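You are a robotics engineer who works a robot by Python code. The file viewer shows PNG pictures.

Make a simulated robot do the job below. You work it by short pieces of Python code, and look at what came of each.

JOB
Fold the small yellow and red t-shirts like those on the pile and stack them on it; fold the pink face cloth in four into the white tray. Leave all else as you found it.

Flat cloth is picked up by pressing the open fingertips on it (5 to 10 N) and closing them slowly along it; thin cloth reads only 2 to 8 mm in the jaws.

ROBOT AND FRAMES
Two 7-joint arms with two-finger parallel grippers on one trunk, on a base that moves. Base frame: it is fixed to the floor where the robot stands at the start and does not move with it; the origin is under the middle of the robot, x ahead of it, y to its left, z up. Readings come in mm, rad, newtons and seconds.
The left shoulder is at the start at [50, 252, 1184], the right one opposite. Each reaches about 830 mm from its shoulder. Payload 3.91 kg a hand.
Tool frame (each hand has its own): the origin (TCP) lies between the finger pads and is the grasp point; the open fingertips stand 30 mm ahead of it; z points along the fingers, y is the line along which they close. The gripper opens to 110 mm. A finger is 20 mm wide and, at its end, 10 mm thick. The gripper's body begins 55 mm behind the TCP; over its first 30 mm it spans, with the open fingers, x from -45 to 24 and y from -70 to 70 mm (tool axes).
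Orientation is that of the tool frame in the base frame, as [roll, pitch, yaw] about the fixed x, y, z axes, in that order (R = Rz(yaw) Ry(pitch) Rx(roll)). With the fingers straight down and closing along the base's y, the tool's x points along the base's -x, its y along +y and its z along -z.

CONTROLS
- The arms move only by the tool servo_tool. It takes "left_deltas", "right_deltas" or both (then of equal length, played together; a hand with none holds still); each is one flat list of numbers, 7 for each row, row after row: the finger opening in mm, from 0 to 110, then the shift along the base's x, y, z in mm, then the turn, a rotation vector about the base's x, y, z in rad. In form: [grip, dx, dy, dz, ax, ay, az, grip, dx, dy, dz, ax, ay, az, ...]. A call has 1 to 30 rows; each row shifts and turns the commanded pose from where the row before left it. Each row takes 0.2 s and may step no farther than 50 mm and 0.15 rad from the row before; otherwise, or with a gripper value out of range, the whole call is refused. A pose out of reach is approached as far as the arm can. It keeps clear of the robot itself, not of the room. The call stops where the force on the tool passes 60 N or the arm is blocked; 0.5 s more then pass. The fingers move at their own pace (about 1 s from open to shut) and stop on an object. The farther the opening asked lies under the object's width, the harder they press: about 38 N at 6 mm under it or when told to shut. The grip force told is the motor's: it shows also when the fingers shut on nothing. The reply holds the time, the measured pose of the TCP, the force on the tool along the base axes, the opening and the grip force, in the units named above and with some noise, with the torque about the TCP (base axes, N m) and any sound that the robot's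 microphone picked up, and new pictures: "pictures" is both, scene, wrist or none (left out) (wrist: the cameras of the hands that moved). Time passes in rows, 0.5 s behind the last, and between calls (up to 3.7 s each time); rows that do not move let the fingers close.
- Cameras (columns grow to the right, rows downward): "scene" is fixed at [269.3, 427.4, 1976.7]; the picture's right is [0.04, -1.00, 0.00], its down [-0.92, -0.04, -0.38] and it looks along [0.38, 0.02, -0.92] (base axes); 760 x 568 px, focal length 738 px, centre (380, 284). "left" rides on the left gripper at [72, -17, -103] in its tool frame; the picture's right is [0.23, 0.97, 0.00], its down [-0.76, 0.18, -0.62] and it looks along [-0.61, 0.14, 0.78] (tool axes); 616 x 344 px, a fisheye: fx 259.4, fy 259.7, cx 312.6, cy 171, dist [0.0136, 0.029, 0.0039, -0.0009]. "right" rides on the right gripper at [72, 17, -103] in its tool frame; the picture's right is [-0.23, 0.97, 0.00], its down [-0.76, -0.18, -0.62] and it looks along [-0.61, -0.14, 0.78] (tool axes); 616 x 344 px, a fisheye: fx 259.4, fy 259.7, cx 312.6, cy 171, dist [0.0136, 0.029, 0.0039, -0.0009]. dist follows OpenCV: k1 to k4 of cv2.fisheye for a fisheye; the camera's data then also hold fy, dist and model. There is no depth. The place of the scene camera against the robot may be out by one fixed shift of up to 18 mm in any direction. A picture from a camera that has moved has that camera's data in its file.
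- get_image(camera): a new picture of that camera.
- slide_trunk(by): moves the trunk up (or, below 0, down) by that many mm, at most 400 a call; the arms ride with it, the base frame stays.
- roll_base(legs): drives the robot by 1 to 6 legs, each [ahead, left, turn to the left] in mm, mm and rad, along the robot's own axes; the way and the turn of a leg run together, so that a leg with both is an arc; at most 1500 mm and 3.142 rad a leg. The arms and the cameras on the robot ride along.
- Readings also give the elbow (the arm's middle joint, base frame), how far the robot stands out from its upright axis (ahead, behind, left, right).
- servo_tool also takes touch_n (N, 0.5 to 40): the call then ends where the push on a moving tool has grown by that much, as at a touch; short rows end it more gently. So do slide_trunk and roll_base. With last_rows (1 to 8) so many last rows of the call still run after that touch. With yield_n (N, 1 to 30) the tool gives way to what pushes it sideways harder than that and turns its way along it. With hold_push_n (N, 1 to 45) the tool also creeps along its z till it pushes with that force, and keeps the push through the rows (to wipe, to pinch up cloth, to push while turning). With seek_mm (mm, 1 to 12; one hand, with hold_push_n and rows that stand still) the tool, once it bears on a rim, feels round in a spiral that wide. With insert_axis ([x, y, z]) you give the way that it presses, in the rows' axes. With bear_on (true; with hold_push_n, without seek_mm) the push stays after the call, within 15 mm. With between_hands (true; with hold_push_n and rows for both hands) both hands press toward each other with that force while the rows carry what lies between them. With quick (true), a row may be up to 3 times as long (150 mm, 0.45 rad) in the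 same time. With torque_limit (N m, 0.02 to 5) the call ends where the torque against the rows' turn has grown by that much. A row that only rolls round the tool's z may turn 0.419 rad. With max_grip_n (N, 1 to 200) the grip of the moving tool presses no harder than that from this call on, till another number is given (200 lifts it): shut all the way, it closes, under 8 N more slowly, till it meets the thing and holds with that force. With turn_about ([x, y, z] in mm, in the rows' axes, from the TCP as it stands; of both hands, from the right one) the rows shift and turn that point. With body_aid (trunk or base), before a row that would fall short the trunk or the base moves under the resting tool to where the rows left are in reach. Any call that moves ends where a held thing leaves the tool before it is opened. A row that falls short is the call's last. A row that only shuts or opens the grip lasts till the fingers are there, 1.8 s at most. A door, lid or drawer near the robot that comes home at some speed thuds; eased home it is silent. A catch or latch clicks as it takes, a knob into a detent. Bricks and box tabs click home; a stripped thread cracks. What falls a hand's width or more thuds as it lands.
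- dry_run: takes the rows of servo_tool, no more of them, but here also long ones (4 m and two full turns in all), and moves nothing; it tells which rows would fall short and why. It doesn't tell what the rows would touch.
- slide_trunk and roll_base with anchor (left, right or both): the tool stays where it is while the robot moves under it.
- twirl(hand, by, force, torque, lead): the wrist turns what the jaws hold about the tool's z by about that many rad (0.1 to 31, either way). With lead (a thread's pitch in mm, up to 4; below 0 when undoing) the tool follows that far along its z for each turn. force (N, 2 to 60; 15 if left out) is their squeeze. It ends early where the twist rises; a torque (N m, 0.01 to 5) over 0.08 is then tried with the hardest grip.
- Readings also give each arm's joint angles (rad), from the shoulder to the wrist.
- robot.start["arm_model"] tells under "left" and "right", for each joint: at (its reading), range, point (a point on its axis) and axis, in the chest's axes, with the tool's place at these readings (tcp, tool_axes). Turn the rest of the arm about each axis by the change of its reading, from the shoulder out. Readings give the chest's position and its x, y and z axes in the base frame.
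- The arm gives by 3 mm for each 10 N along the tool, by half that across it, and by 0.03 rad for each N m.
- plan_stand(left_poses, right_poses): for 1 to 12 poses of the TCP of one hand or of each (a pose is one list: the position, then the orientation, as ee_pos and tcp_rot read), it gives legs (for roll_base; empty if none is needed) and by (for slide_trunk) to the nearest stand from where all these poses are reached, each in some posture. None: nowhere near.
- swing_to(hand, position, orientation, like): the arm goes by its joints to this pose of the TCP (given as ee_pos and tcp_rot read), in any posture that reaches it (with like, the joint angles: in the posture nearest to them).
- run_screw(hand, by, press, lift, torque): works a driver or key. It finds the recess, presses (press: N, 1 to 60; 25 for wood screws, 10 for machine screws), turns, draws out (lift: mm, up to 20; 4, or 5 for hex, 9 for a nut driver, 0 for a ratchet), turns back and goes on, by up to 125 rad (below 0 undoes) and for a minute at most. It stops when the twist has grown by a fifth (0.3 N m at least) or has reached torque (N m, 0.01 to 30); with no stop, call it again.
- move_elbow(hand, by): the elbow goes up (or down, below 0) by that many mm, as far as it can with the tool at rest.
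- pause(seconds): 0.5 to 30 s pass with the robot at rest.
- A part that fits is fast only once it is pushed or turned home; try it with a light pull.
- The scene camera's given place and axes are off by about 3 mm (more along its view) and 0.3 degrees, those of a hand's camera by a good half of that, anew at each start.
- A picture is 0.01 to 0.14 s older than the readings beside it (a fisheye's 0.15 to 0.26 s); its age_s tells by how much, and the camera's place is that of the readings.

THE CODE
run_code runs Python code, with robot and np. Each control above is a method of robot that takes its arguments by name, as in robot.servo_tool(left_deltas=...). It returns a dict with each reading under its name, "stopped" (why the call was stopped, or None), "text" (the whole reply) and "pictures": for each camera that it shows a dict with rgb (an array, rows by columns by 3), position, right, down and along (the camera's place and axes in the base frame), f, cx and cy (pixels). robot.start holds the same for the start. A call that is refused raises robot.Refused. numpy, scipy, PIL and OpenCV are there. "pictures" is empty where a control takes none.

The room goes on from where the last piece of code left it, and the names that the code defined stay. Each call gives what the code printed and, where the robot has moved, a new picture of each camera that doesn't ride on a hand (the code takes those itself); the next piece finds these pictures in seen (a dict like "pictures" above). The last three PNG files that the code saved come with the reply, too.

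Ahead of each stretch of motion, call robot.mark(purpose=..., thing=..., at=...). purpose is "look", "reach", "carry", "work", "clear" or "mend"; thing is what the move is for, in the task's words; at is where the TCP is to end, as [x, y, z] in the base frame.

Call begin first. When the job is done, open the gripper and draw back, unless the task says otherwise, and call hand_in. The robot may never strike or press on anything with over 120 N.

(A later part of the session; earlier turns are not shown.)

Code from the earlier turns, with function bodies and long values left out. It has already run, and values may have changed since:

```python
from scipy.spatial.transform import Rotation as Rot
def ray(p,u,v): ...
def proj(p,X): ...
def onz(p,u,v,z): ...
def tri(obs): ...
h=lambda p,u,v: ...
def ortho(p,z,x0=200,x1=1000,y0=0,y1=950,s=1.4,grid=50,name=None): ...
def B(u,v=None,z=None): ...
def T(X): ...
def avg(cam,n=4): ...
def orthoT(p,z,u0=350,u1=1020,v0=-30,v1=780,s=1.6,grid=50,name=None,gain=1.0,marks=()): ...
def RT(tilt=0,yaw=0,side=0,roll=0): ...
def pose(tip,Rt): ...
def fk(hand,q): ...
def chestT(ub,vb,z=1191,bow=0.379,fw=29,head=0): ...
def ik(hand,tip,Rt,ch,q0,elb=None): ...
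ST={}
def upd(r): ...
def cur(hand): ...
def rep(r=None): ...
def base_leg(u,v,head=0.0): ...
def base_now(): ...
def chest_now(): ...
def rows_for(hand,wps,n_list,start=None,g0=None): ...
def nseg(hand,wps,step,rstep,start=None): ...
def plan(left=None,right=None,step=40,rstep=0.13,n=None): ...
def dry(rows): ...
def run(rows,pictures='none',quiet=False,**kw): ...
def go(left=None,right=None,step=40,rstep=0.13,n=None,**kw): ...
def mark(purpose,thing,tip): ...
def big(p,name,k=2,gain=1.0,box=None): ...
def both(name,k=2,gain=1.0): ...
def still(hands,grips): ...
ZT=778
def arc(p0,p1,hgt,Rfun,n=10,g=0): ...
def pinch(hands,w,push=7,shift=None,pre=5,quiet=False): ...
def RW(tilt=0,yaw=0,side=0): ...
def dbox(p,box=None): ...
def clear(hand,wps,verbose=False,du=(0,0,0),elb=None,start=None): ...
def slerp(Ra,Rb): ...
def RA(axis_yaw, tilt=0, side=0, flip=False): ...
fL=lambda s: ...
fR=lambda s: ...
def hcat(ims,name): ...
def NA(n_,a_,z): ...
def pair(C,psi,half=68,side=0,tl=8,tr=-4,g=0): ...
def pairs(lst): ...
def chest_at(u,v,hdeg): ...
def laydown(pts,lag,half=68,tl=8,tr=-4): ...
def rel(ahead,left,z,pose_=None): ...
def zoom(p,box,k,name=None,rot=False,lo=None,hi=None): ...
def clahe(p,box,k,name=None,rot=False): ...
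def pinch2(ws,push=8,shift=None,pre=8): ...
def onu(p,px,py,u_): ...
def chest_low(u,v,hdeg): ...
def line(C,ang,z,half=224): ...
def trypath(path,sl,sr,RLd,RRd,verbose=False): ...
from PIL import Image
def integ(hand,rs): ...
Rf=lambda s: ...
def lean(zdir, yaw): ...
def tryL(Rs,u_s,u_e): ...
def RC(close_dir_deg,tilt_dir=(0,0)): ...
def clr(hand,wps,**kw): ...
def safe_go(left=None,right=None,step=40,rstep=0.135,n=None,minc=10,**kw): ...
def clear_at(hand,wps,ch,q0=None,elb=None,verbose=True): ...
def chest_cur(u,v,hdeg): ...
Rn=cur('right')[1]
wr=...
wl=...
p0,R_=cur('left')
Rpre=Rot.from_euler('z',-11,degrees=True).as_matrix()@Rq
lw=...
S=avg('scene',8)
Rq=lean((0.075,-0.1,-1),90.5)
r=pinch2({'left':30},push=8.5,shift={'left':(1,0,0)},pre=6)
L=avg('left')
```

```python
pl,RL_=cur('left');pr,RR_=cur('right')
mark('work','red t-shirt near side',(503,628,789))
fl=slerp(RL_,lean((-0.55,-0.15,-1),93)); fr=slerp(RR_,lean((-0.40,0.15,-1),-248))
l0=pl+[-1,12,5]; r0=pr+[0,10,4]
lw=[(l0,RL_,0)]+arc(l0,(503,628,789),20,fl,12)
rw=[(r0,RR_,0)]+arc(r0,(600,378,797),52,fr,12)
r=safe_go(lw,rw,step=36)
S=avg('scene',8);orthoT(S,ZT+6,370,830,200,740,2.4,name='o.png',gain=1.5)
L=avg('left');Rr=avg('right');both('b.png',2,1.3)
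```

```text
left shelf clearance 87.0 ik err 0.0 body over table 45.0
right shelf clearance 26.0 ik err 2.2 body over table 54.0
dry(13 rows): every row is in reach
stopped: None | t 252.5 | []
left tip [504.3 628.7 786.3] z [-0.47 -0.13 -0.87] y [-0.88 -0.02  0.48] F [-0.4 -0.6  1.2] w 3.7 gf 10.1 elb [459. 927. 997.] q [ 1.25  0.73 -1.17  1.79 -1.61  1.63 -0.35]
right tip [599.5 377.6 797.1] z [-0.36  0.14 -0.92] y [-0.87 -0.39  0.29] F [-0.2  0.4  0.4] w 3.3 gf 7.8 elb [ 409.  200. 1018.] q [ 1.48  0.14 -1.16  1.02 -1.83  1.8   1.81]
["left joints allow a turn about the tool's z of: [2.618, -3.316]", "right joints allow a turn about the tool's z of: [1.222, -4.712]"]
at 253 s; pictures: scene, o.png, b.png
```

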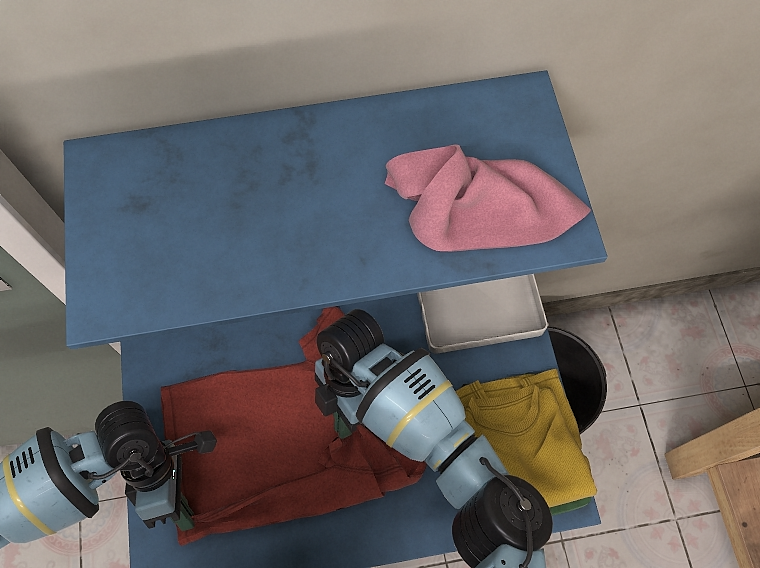

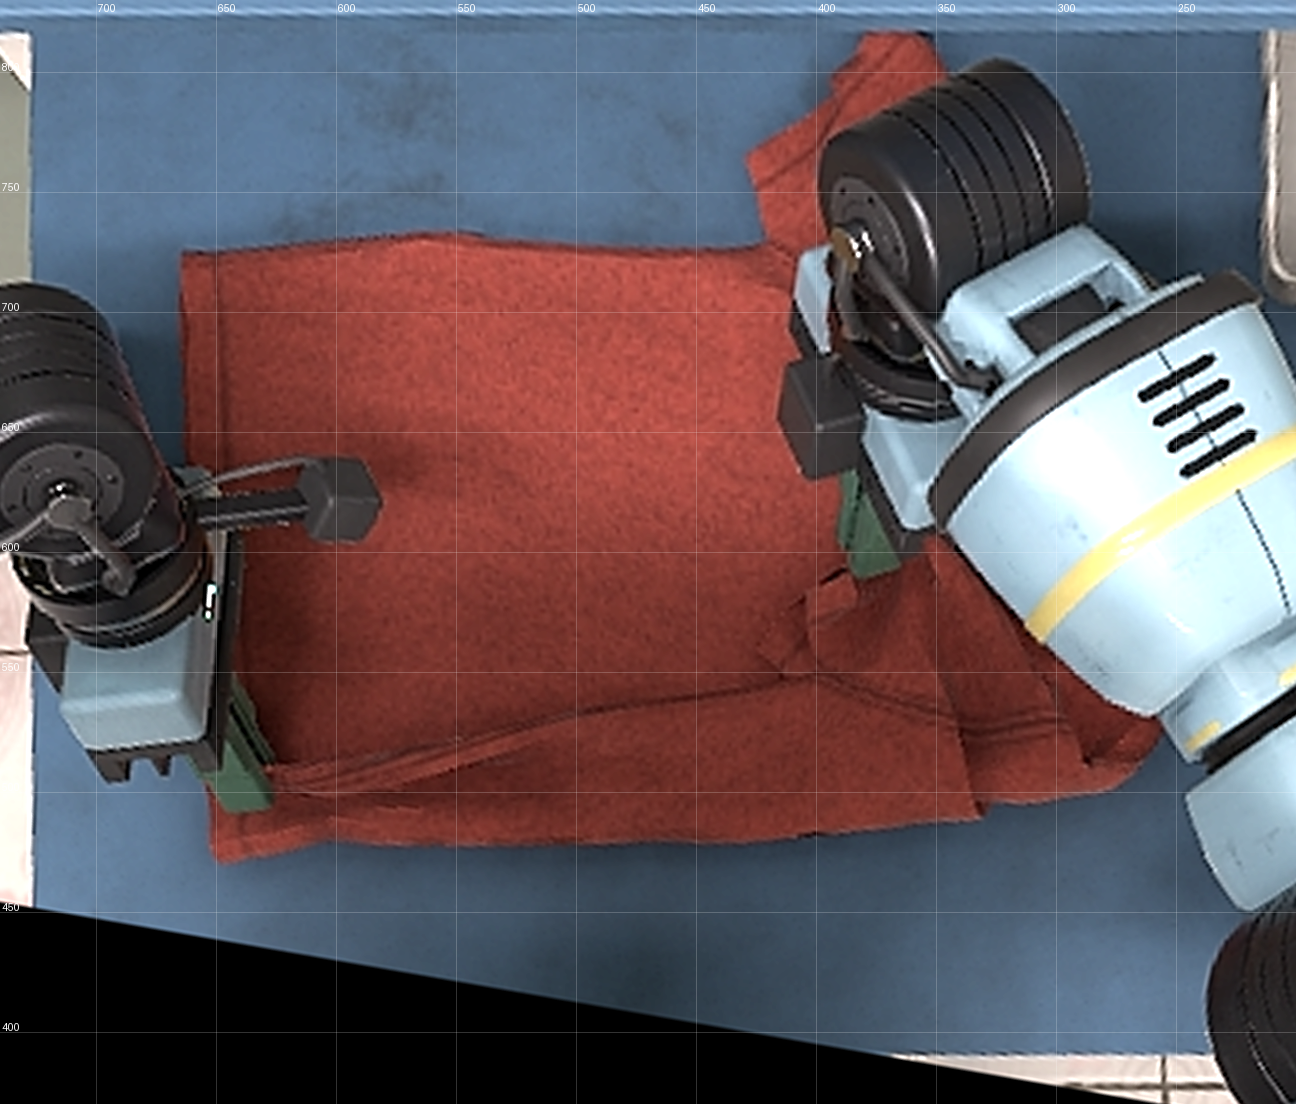

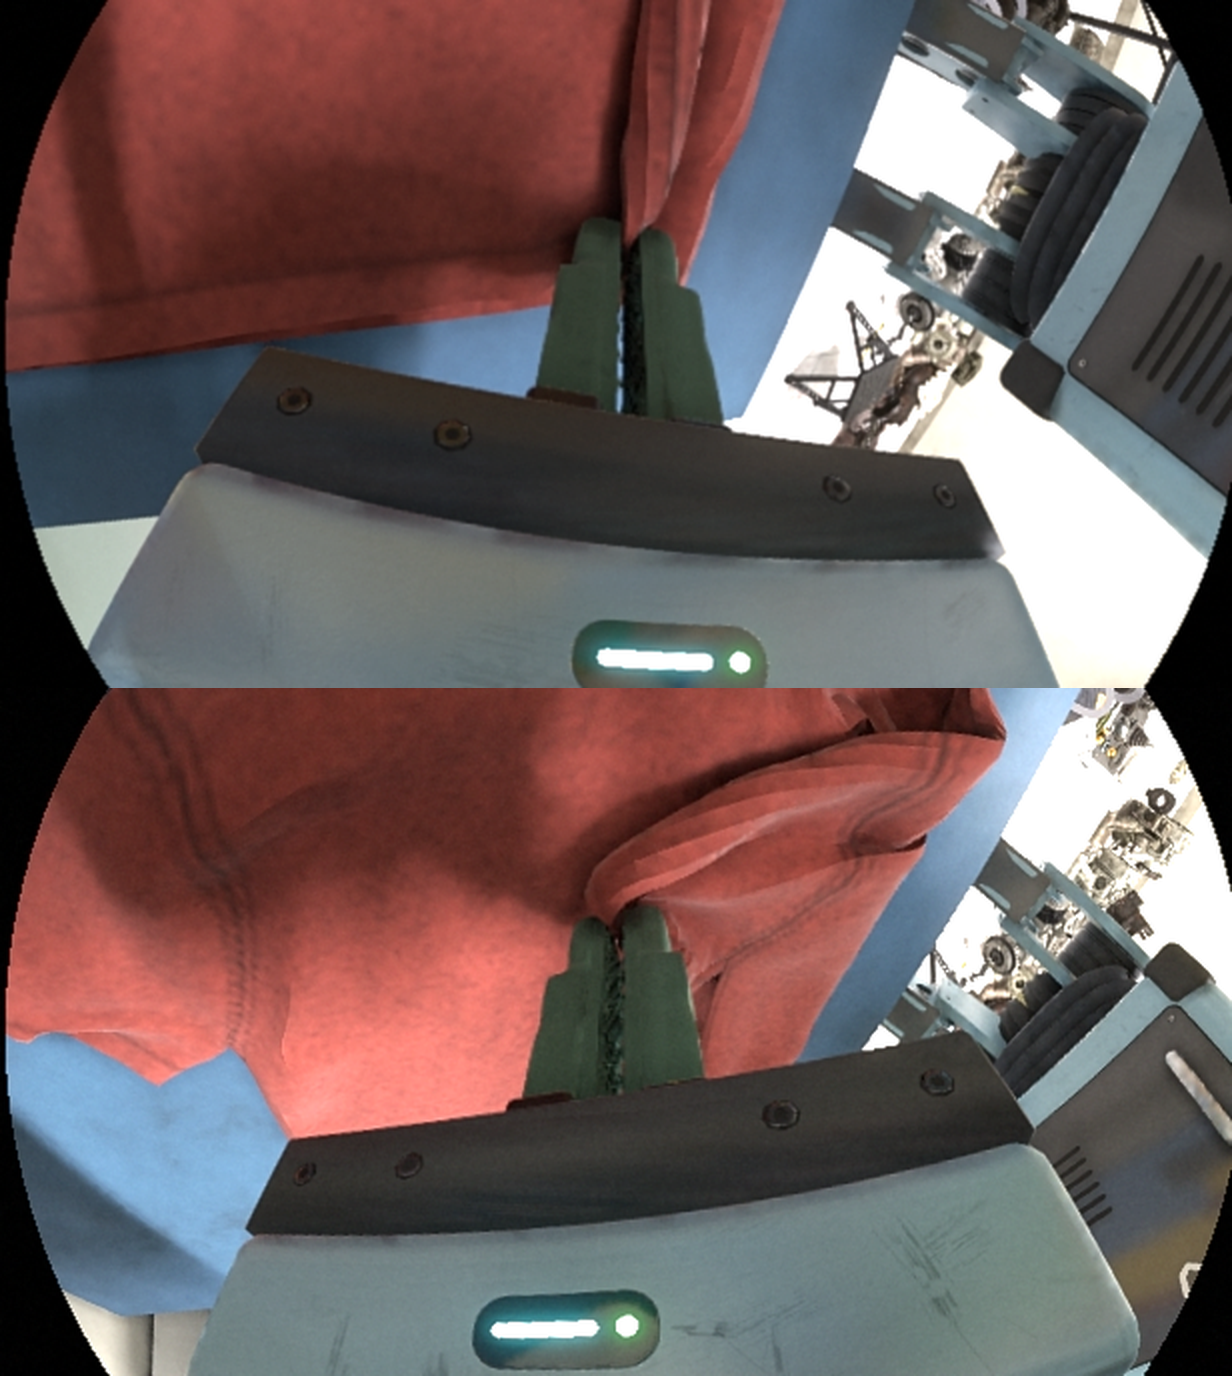

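```python
wr=[((797,385,812),lean((0.27,-0.3,-1),-232),0),((797,385,781),lean((0.2,-0.33,-1),-232),0),((690,378,828),lean((0.35,-0.1,-1),-250),0),((572,375,800),lean((0.5,0.1,-1),-272),0),((515,375,799),lean((0.1,0.1,-1),-272),0)]
wl=[((716,642,812),lean((-0.05,-0.36,-1),90),0),((716,642,781),lean((-0.07,-0.25,-1),90),0),((670,642,803),lean((0.25,-0.2,-1),90),0),((636,642,789),lean((0.5,-0.15,-1),90),0),((580,642,790),lean((0.05,-0.15,-1),90),0)]
for nm,cf in (('cur',chest_cur),('low',chest_low)):
  for (u_,v_,hh) in ((113.6,535,-11),(150,520,-8),(150,500,0),(150,540,0),(132,527,0),(140,540,5)):
    ch=cf(u_,v_,hh)
    q,a=clear_at('right',wr,ch,verbose=False); q2,b=clear_at('left',wl,ch,verbose=False)
    print(nm,u_,v_,hh,[(round(x[0]),round(x[1])) for x in a],[(round(x[0]),round(x[1])) for x in b],q.round(2))
print(ST['stands out'])
```

```text
cur 113.6 535 -11 [(10, 14), (35, 31), (-2, 85), (48, 187), (61, 171)] [(16, 0), (38, 0), (57, 0), (137, 0), (99, 0)] [ 1.59 -0.36 -0.36  0.05 -2.84  1.73  1.78]
cur 150 520 -8 [(9, 0), (27, 0), (43, 0), (176, 0), (163, 0)] [(16, 0), (38, 0), (57, 0), (137, 0), (99, 0)] [ 1.14  0.54 -1.15  2.11 -2.28  1.71  2.77]
cur 150 500 0 [(9, 0), (30, 0), (43, 0), (176, 0), (163, 0)] [(16, 0), (38, 0), (57, 0), (137, 0), (99, 0)] [ 1.07  0.64 -1.1   2.21 -2.3   1.72  2.89]
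cur 150 540 0 [(11, 0), (32, 0), (43, 0), (176, 0), (163, 0)] [(16, 0), (38, 0), (57, 0), (137, 0), (99, 0)] [ 1.07  0.78 -1.09  2.25 -2.25  1.64  2.85]
cur 132 527 0 [(10, 0), (30, 0), (43, 0), (176, 0), (163, 0)] [(16, 0), (37, 0), (57, 0), (137, 0), (99, 0)] [ 1.1   0.72 -1.09  2.18 -2.25  1.65  2.83]
cur 140 540 5 [(8, 0), (28, 0), (43, 0), (176, 0), (163, 0)] [(16, 0), (37, 0), (57, 0), (137, 0), (99, 0)] [ 1.12  0.91 -1.15  2.29 -2.22  1.55  2.93]
low 113.6 535 -11 [(10, 4), (36, 19), (-6, 95), (44, 200), (58, 184)] [(16, 0), (40, 0), (57, 0), (137, 0), (99, 0)] [ 1.73 -0.38 -0.45  0.05 -2.73  1.83  1.81]
low 150 520 -8 [(13, 0), (35, 0), (43, 0), (176, 0), (163, 0)] [(16, 0), (40, 0), (57, 0), (137, 0), (99, 0)] [ 1.22  0.52 -1.07  2.19 -2.22  1.83  2.81]
low 150 500 0 [(15, 0), (38, 0), (43, 0), (176, 0), (163, 0)] [(16, 0), (40, 0), (57, 0), (137, 0), (99, 0)] [ 1.14  0.6  -1.    2.29 -2.25  1.86  2.92]
low 150 540 0 [(16, 0), (39, 0), (43, 0), (176, 0), (163, 0)] [(16, 0), (40, 0), (57, 0), (137, 0), (99, 0)] [ 1.15  0.76 -1.    2.33 -2.18  1.76  2.89]
low 132 527 0 [(15, 0), (37, 0), (43, 0), (176, 0), (163, 0)] [(16, 0), (40, 0), (57, 0), (137, 0), (99, 0)] [ 1.17  0.7  -1.    2.26 -2.19  1.78  2.86]
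low 140 540 5 [(17, 0), (40, 0), (43, 0), (176, 0), (163, 0)] [(16, 0), (40, 0), (57, 0), (137, 0), (99, 0)] [ 1.11  0.87 -0.96  2.38 -2.16  1.71  2.93]
[660.0, 280.0, 530.0, 350.0]
at 253 s; pictures: none, as the robot has not moved
```

```python
mark('clear','red t-shirt near side',(565,631,790))
lw=[((512,629,789),lean((-0.4,-0.15,-1),93),0),((516,629,792),lean((-0.15,-0.15,-1),92),24),((526,630,791),lean((-0.08,-0.15,-1),92),24),((545,630,790),lean((-0.03,-0.15,-1),91),24),((568,631,790),lean((0,-0.17,-1),90),24),((590,622,818),lean((0,-0.3,-1),83),30)]
rw=[((608,378,797),lean((-0.3,0.15,-1),-248),0),((613,379,798),lean((-0.12,0.12,-1),-248),24),((624,381,797),lean((-0.05,0.1,-1),-248),24),((642,384,796),lean((0,0.08,-1),-247),24),((662,388,796),lean((0.08,0.05,-1),-246),24),((680,372,818),lean((0.3,-0.08,-1),-244),30)]
r=safe_go(lw,rw,step=20)
S=avg('scene',4);orthoT(S,ZT+6,370,830,200,740,2.4,name='o0.png',gain=1.5)
(ub_,vb_),h_=base_now()
def ride(p,R,u,v,hdeg):
    (ub_,vb_),h_=base_now(); Rz=Rot.from_euler('z',np.radians(hdeg)-h_).as_matrix()
    return np.array([u,v,0])+Rz@(np.array(p)-[ub_,vb_,0]),Rz@R
for hnd in ('left','right'):
    p,R=ride(*cur(hnd),138,530,-2); clear_at(hnd,[(p,R,0)],chest_cur(138,530,-2))
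```

```text
left shelf clearance 70.0 ik err 0.0 body over table 56.0
right shelf clearance 33.0 ik err 0.0 body over table 77.0
dry(11 rows): every row is in reach
stopped: None | t 255.2 | []
left tip [589.6 622.9 817.7] z [-0.01 -0.29 -0.96] y [-0.99  0.12 -0.03] F [-0.  -0.1  0.4] w 30.0 gf 0.0 elb [ 451.  962. 1023.] q [ 1.28  0.85 -1.12  1.96 -1.91  1.36 -0.51]
right tip [680.  372.5 818.5] z [ 0.28 -0.08 -0.96] y [-0.87 -0.45 -0.22] F [-0.1  0.5 -0.4] w 30.3 gf 0.0 elb [ 403.  167. 1026.] q [ 1.51  0.24 -1.31  1.4  -2.31  1.5   2.01]
["left joints allow a turn about the tool's z of: [2.443, -3.84]", "right joints allow a turn about the tool's z of: [1.396, -5.236]"]
  left [595. 691. 818.] clr 82 err 0.0 [ 1.28  0.85 -1.12  1.96 -1.91  1.36 -0.51] elb [ 405. 1003. 1022.]
  right [723. 457. 819.] clr 18 err 0.0 [ 1.52  0.24 -1.31  1.4  -2.31  1.5   2.01] elb [ 482.  212. 1026.]
at 255 s; pictures: scene, o0.png
```

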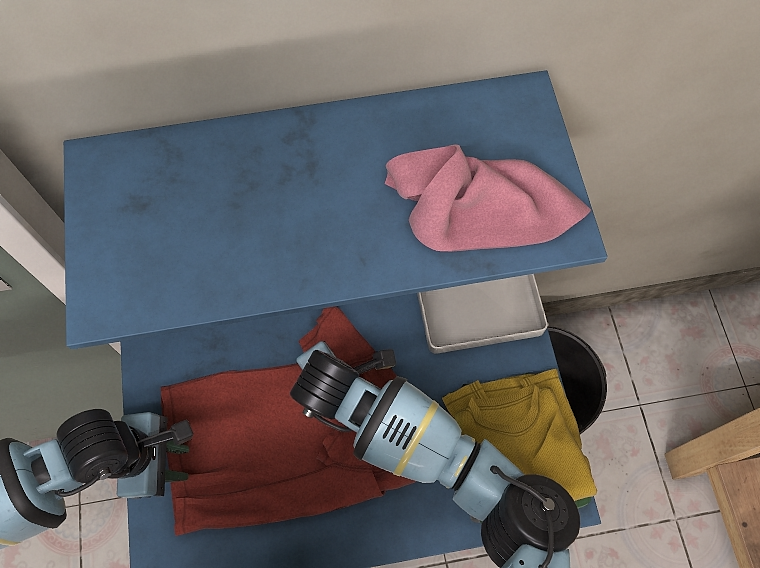

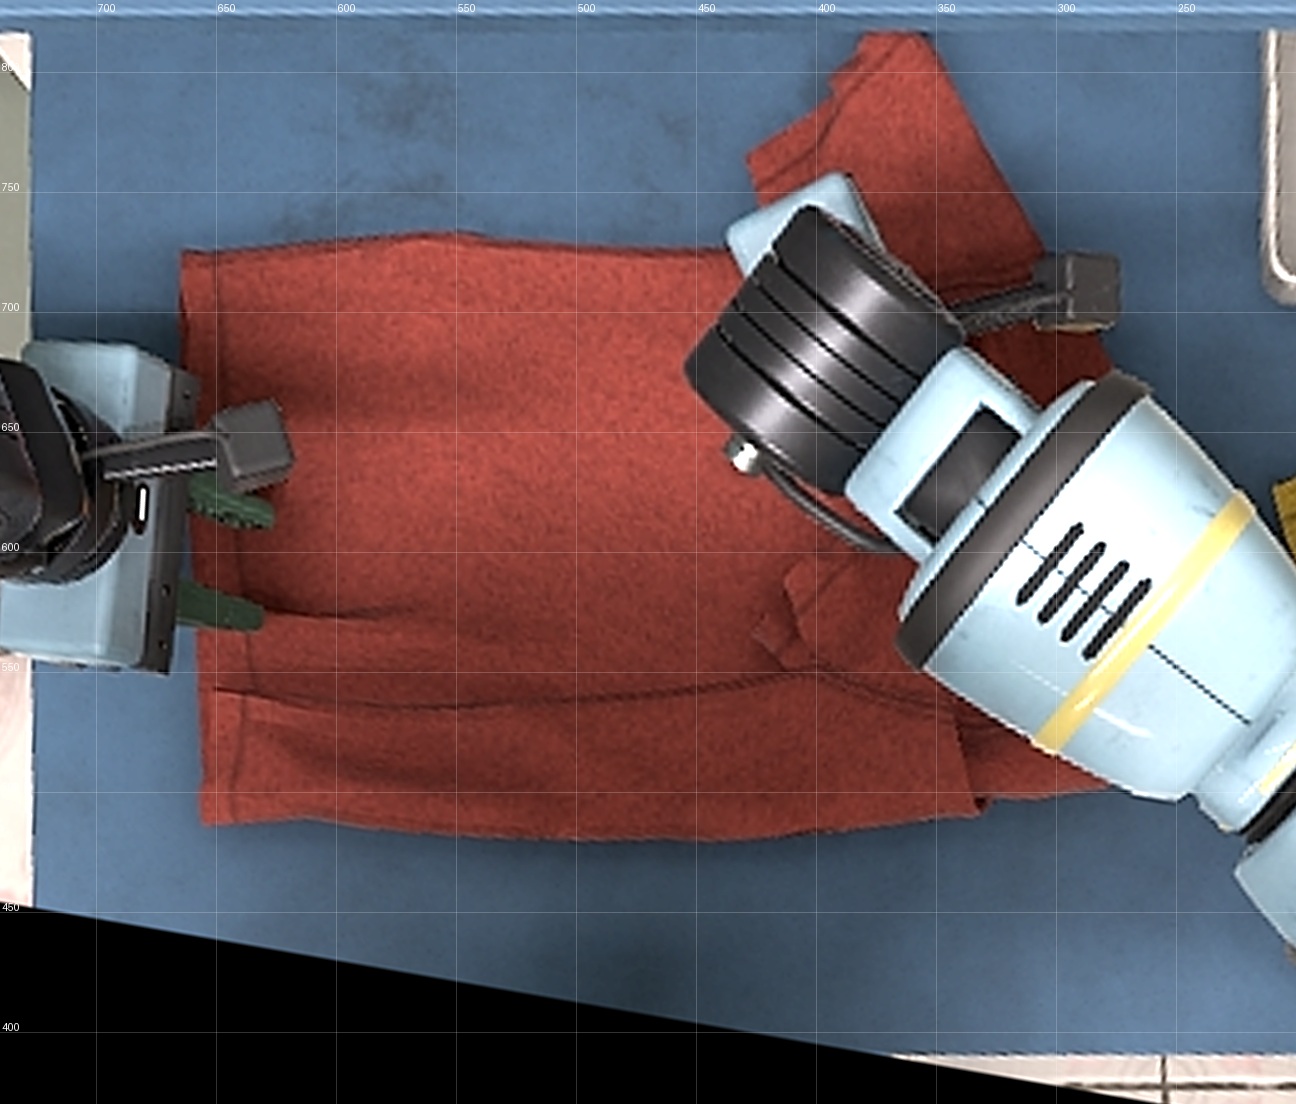

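```python
mark('reach','red t-shirt far side',(797,385,810))
r=upd(robot.roll_base(legs=[base_leg(138,530,np.radians(-2))])); print(r['stopped'],base_now())
lw=[((716,644,810),lean((-0.05,-0.36,-1),92),30)]
rw=[((798,383,810),lean((0.28,-0.32,-1),-232),32)]
r=safe_go(lw,rw,step=30)
L=avg('left');Rr=avg('right');both('b.png',2,1.3)
a=orthoT(L,ZT+3,640,800,580,720,4,grid=20,gain=1.5); b=orthoT(Rr,ZT+4,710,870,300,470,4,grid=20,gain=1.5)
I=Image.new('RGB',(a.width+b.width,a.height)); I.paste(a,(0,0)); I.paste(b,(a.width,0)); I.save('o3.png')
S=avg('scene',4);orthoT(S,ZT+6,370,830,200,740,2.4,name='o.png',gain=1.5)
```

```text
None (array([135.5, 530. ]), np.float64(-0.037))
left shelf clearance 19.0 ik err 0.0 body over table 91.0
right shelf clearance 10.0 ik err 0.0 body over table 89.0
dry(5 rows): every row is in reach
stopped: None | t 258.4 | []
left tip [716.1 644.1 810. ] z [-0.05 -0.34 -0.94] y [-1.   -0.03  0.06] F [-0.1  0.  -0.2] w 30.0 gf 0.0 elb [ 479.  902. 1022.] q [ 1.44  0.49 -1.11  1.3  -1.78  1.41 -0.83]
right tip [797.6 383.2 810.7] z [ 0.26 -0.29 -0.92] y [-0.79 -0.62 -0.02] F [-0.3  0.3 -0.2] w 30.3 gf 0.1 elb [ 500.  259. 1057.] q [ 1.63  0.1  -1.39  0.91 -2.33  1.48  1.71]
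["left joints allow a turn about the tool's z of: [2.094, -4.189]", "right joints allow a turn about the tool's z of: [1.396, -4.712]"]
at 258 s; pictures: scene, b.png, o3.png, o.png
```

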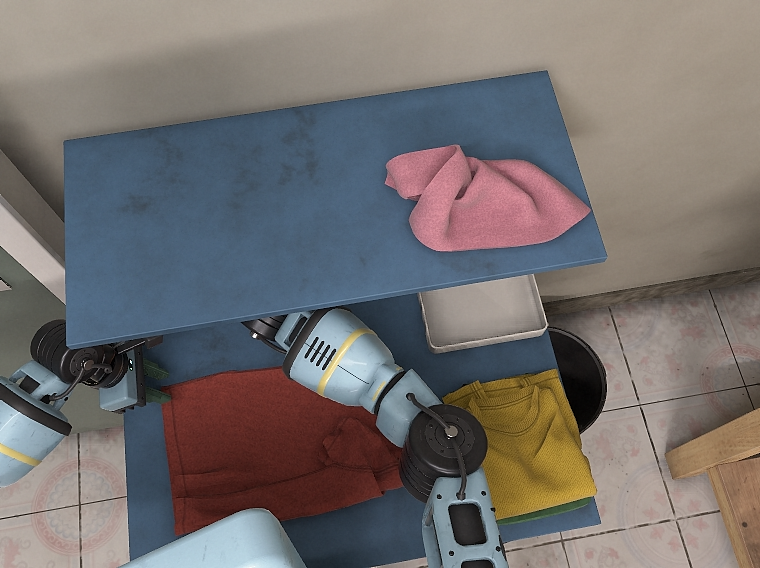

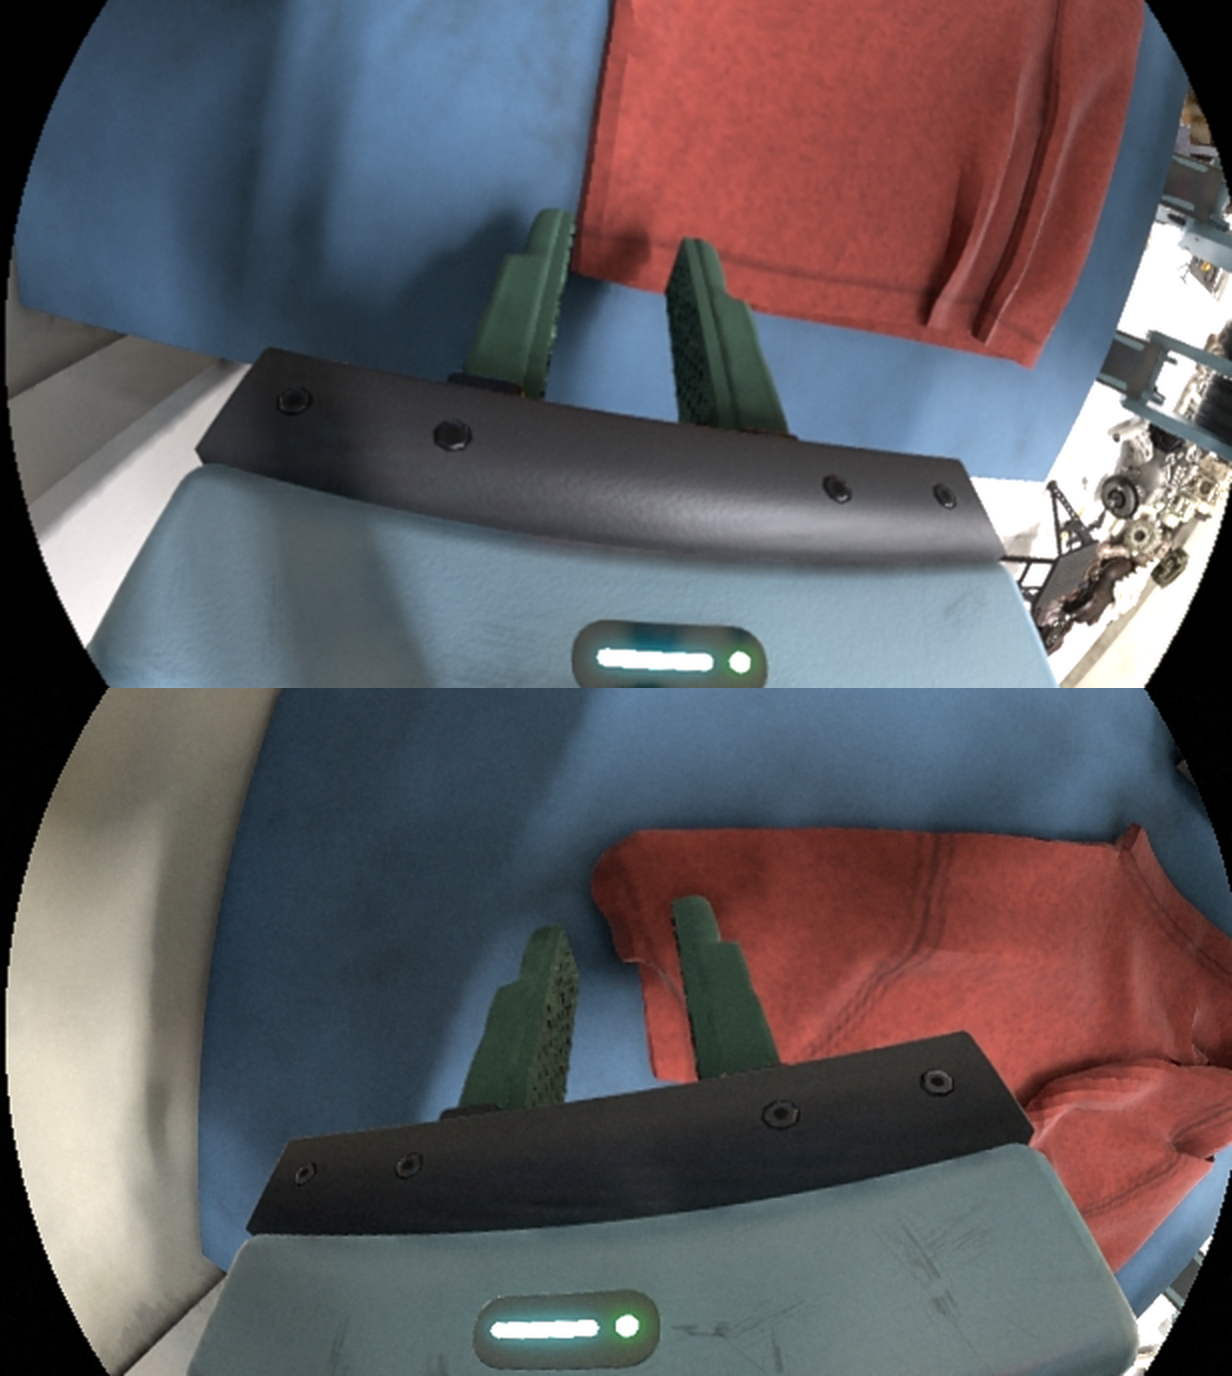

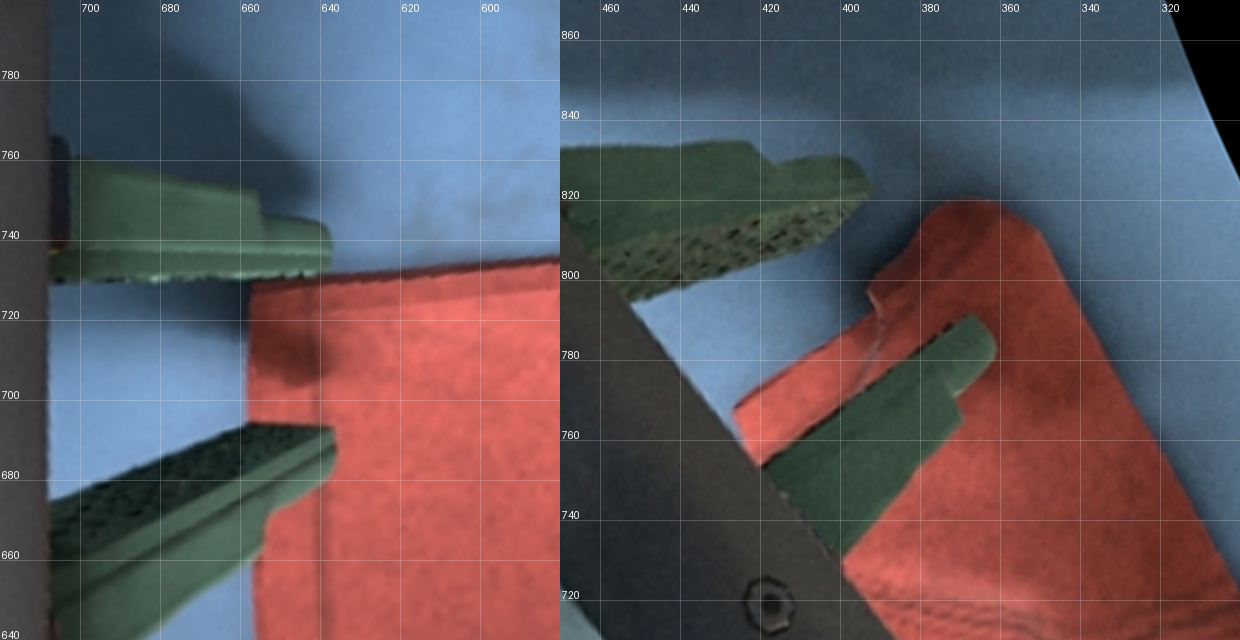

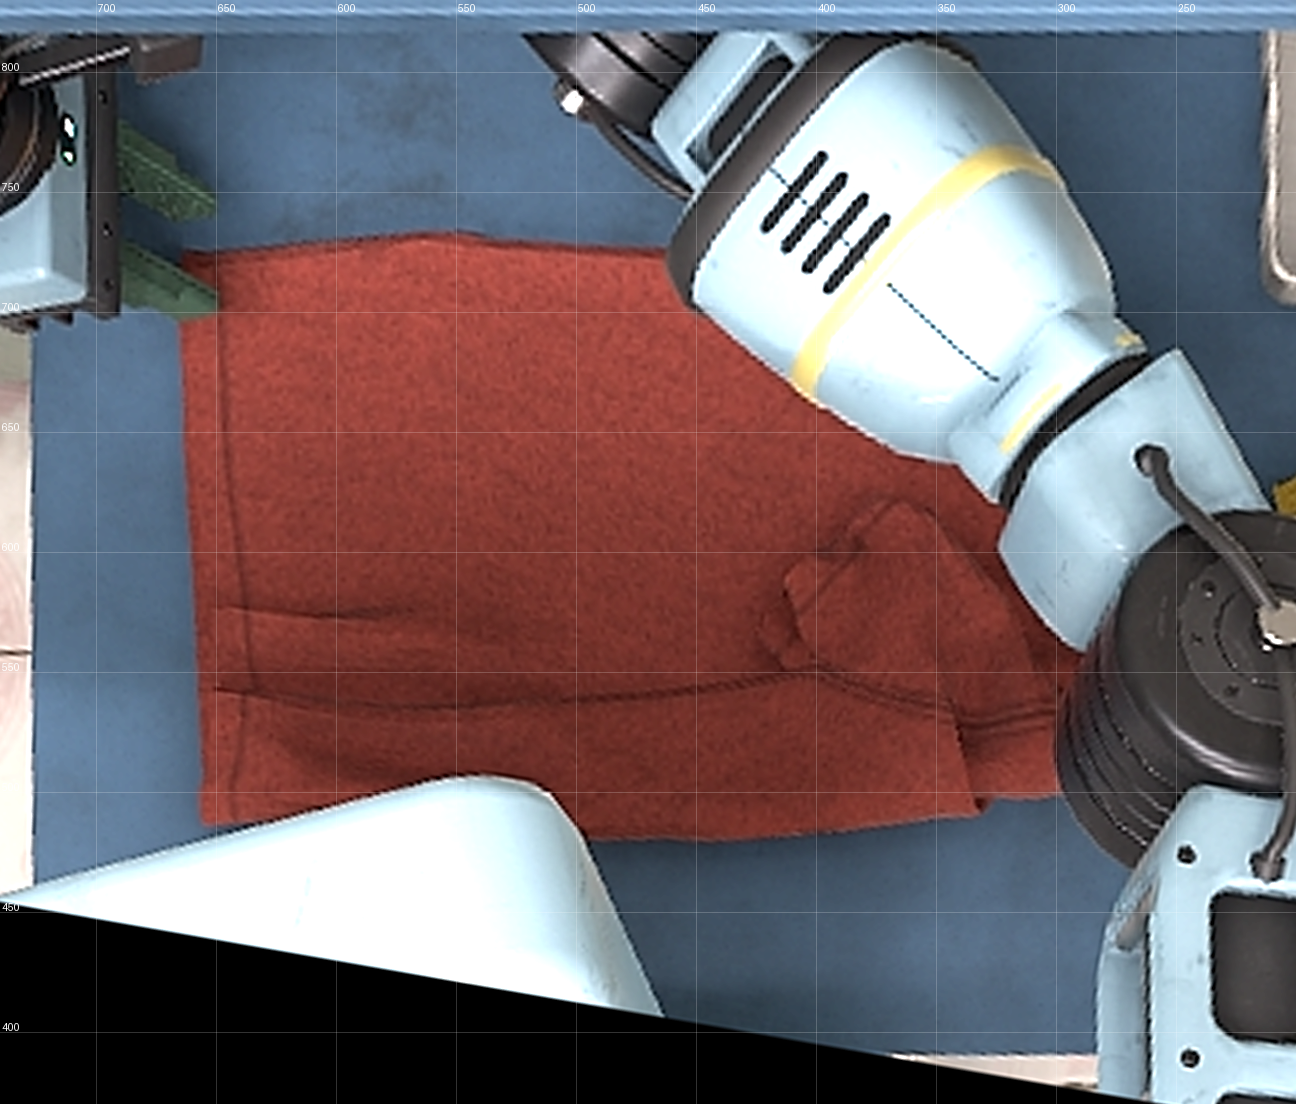

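```python
mark('reach','red t-shirt far side',(805,371,781))
lw=[((720.5,646,789),lean((-0.08,-0.22,-1),94),30)]
rw=[((805,371,790),lean((0.168,-0.328,-1),-232),34)]
r=safe_go(lw,rw,step=14,quiet=True)
r=pinch2({'left':30,'right':34},push=8.5,shift={'left':(-1,-0.07,0),'right':(-0.79,-0.62,0)},pre=6)
L=avg('left');Rr=avg('right');both('b.png',2,1.3)
```

```text
left shelf clearance 29.0 ik err 0.0 body over table 77.0
right shelf clearance 19.0 ik err 0.0 body over table 70.0
dry(3 rows): every row is in reach
["left joints allow a turn about the tool's z of: [2.094, -4.189]", "right joints allow a turn about the tool's z of: [1.571, -4.538]"]
stopped: None | t 262.7 | []
left tip [707.8 642.2 779.6] z [-0.07 -0.21 -0.97] y [-0.99 -0.06  0.08] F [2.4 0.6 8.6] w 3.0 gf 10.6 elb [ 485.  883. 1018.] q [ 1.45  0.43 -1.19  1.24 -1.86  1.44 -0.76]
right tip [796.3 359.3 781. ] z [ 0.17 -0.31 -0.94] y [-0.79 -0.61  0.06] F [1.6 1.4 7.9] w 4.1 gf 8.5 elb [ 499.  277. 1052.] q [ 1.61  0.05 -1.39  0.7  -2.29  1.45  1.58]
["left joints allow a turn about the tool's z of: [2.269, -4.189]", "right joints allow a turn about the tool's z of: [1.571, -4.538]"]
at 263 s; pictures: scene, b.png
```

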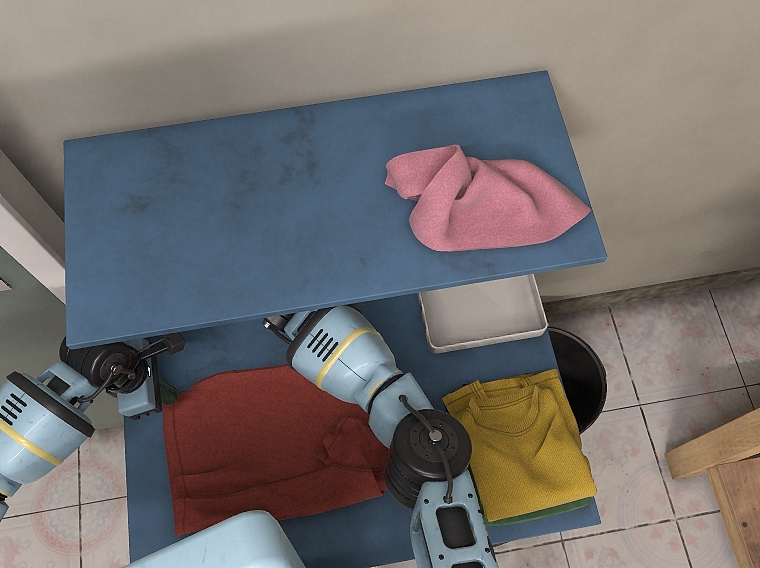

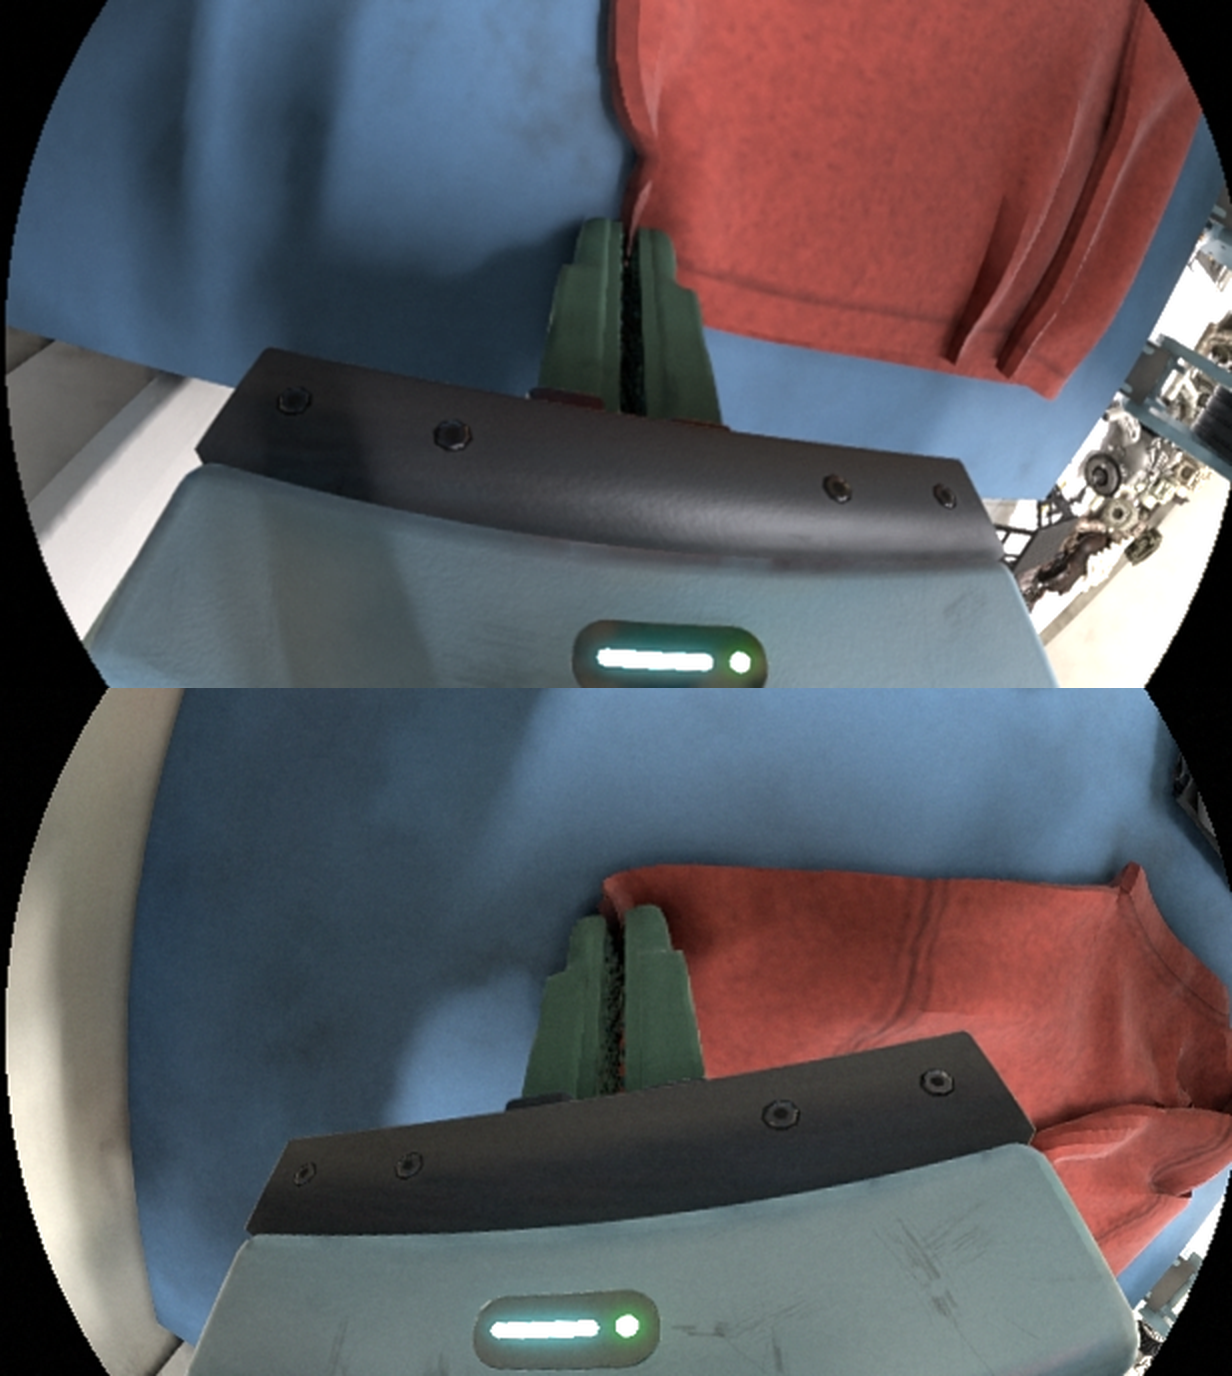

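```python
pl,RL_=cur('left');pr,RR_=cur('right')
mark('work','red t-shirt far side',(578,350,803))
fl=slerp(RL_,lean((0.5,-0.15,-1),92))
Rm=lean((0.45,-0.22,-1),-248); Re=lean((0.52,0.08,-1),-274)
fr=lambda s:(slerp(RR_,Rm)(s/0.45) if s<0.45 else slerp(Rm,Re)((s-0.45)/0.55))
l0=pl+[3,0,6]; r0=pr+[2,0,6]
lw=[(l0,RL_,0)]+arc(l0,(641,640,791),20,fl,12)
rw=[(r0,RR_,0)]+arc(r0,(578,350,805),44,fr,12)
r=safe_go(lw,rw,step=36)
S=avg('scene',8);orthoT(S,ZT+6,370,830,200,740,2.4,name='o.png',gain=1.5)
L=avg('left');Rr=avg('right');both('b.png',2,1.3)
```

```text
left shelf clearance 19.0 ik err 0.0 body over table 49.0
right shelf clearance 10.0 ik err 0.0 body over table 66.0
dry(13 rows): every row is in reach
stopped: None | t 266.1 | []
left tip [640.3 640.  786.9] z [ 0.44 -0.13 -0.89] y [-0.9  -0.07 -0.43] F [0.4 0.5 0.4] w 3.0 gf 9.8 elb [429. 955. 994.] q [ 1.28  0.68 -1.32  1.98 -2.54  1.32 -0.22]
right tip [576.9 348.6 800.5] z [ 0.45  0.08 -0.89] y [-0.89  0.09 -0.45] F [-0.3  0.7 -0.7] w 3.3 gf 7.4 elb [350.  51. 982.] q [ 1.12  0.79 -1.19  2.21 -2.62  1.44  2.87]
["left joints allow a turn about the tool's z of: [3.665, -3.665]", "right joints allow a turn about the tool's z of: [0.698, -6.283]"]
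at 266 s; pictures: scene, o.png, b.png
```

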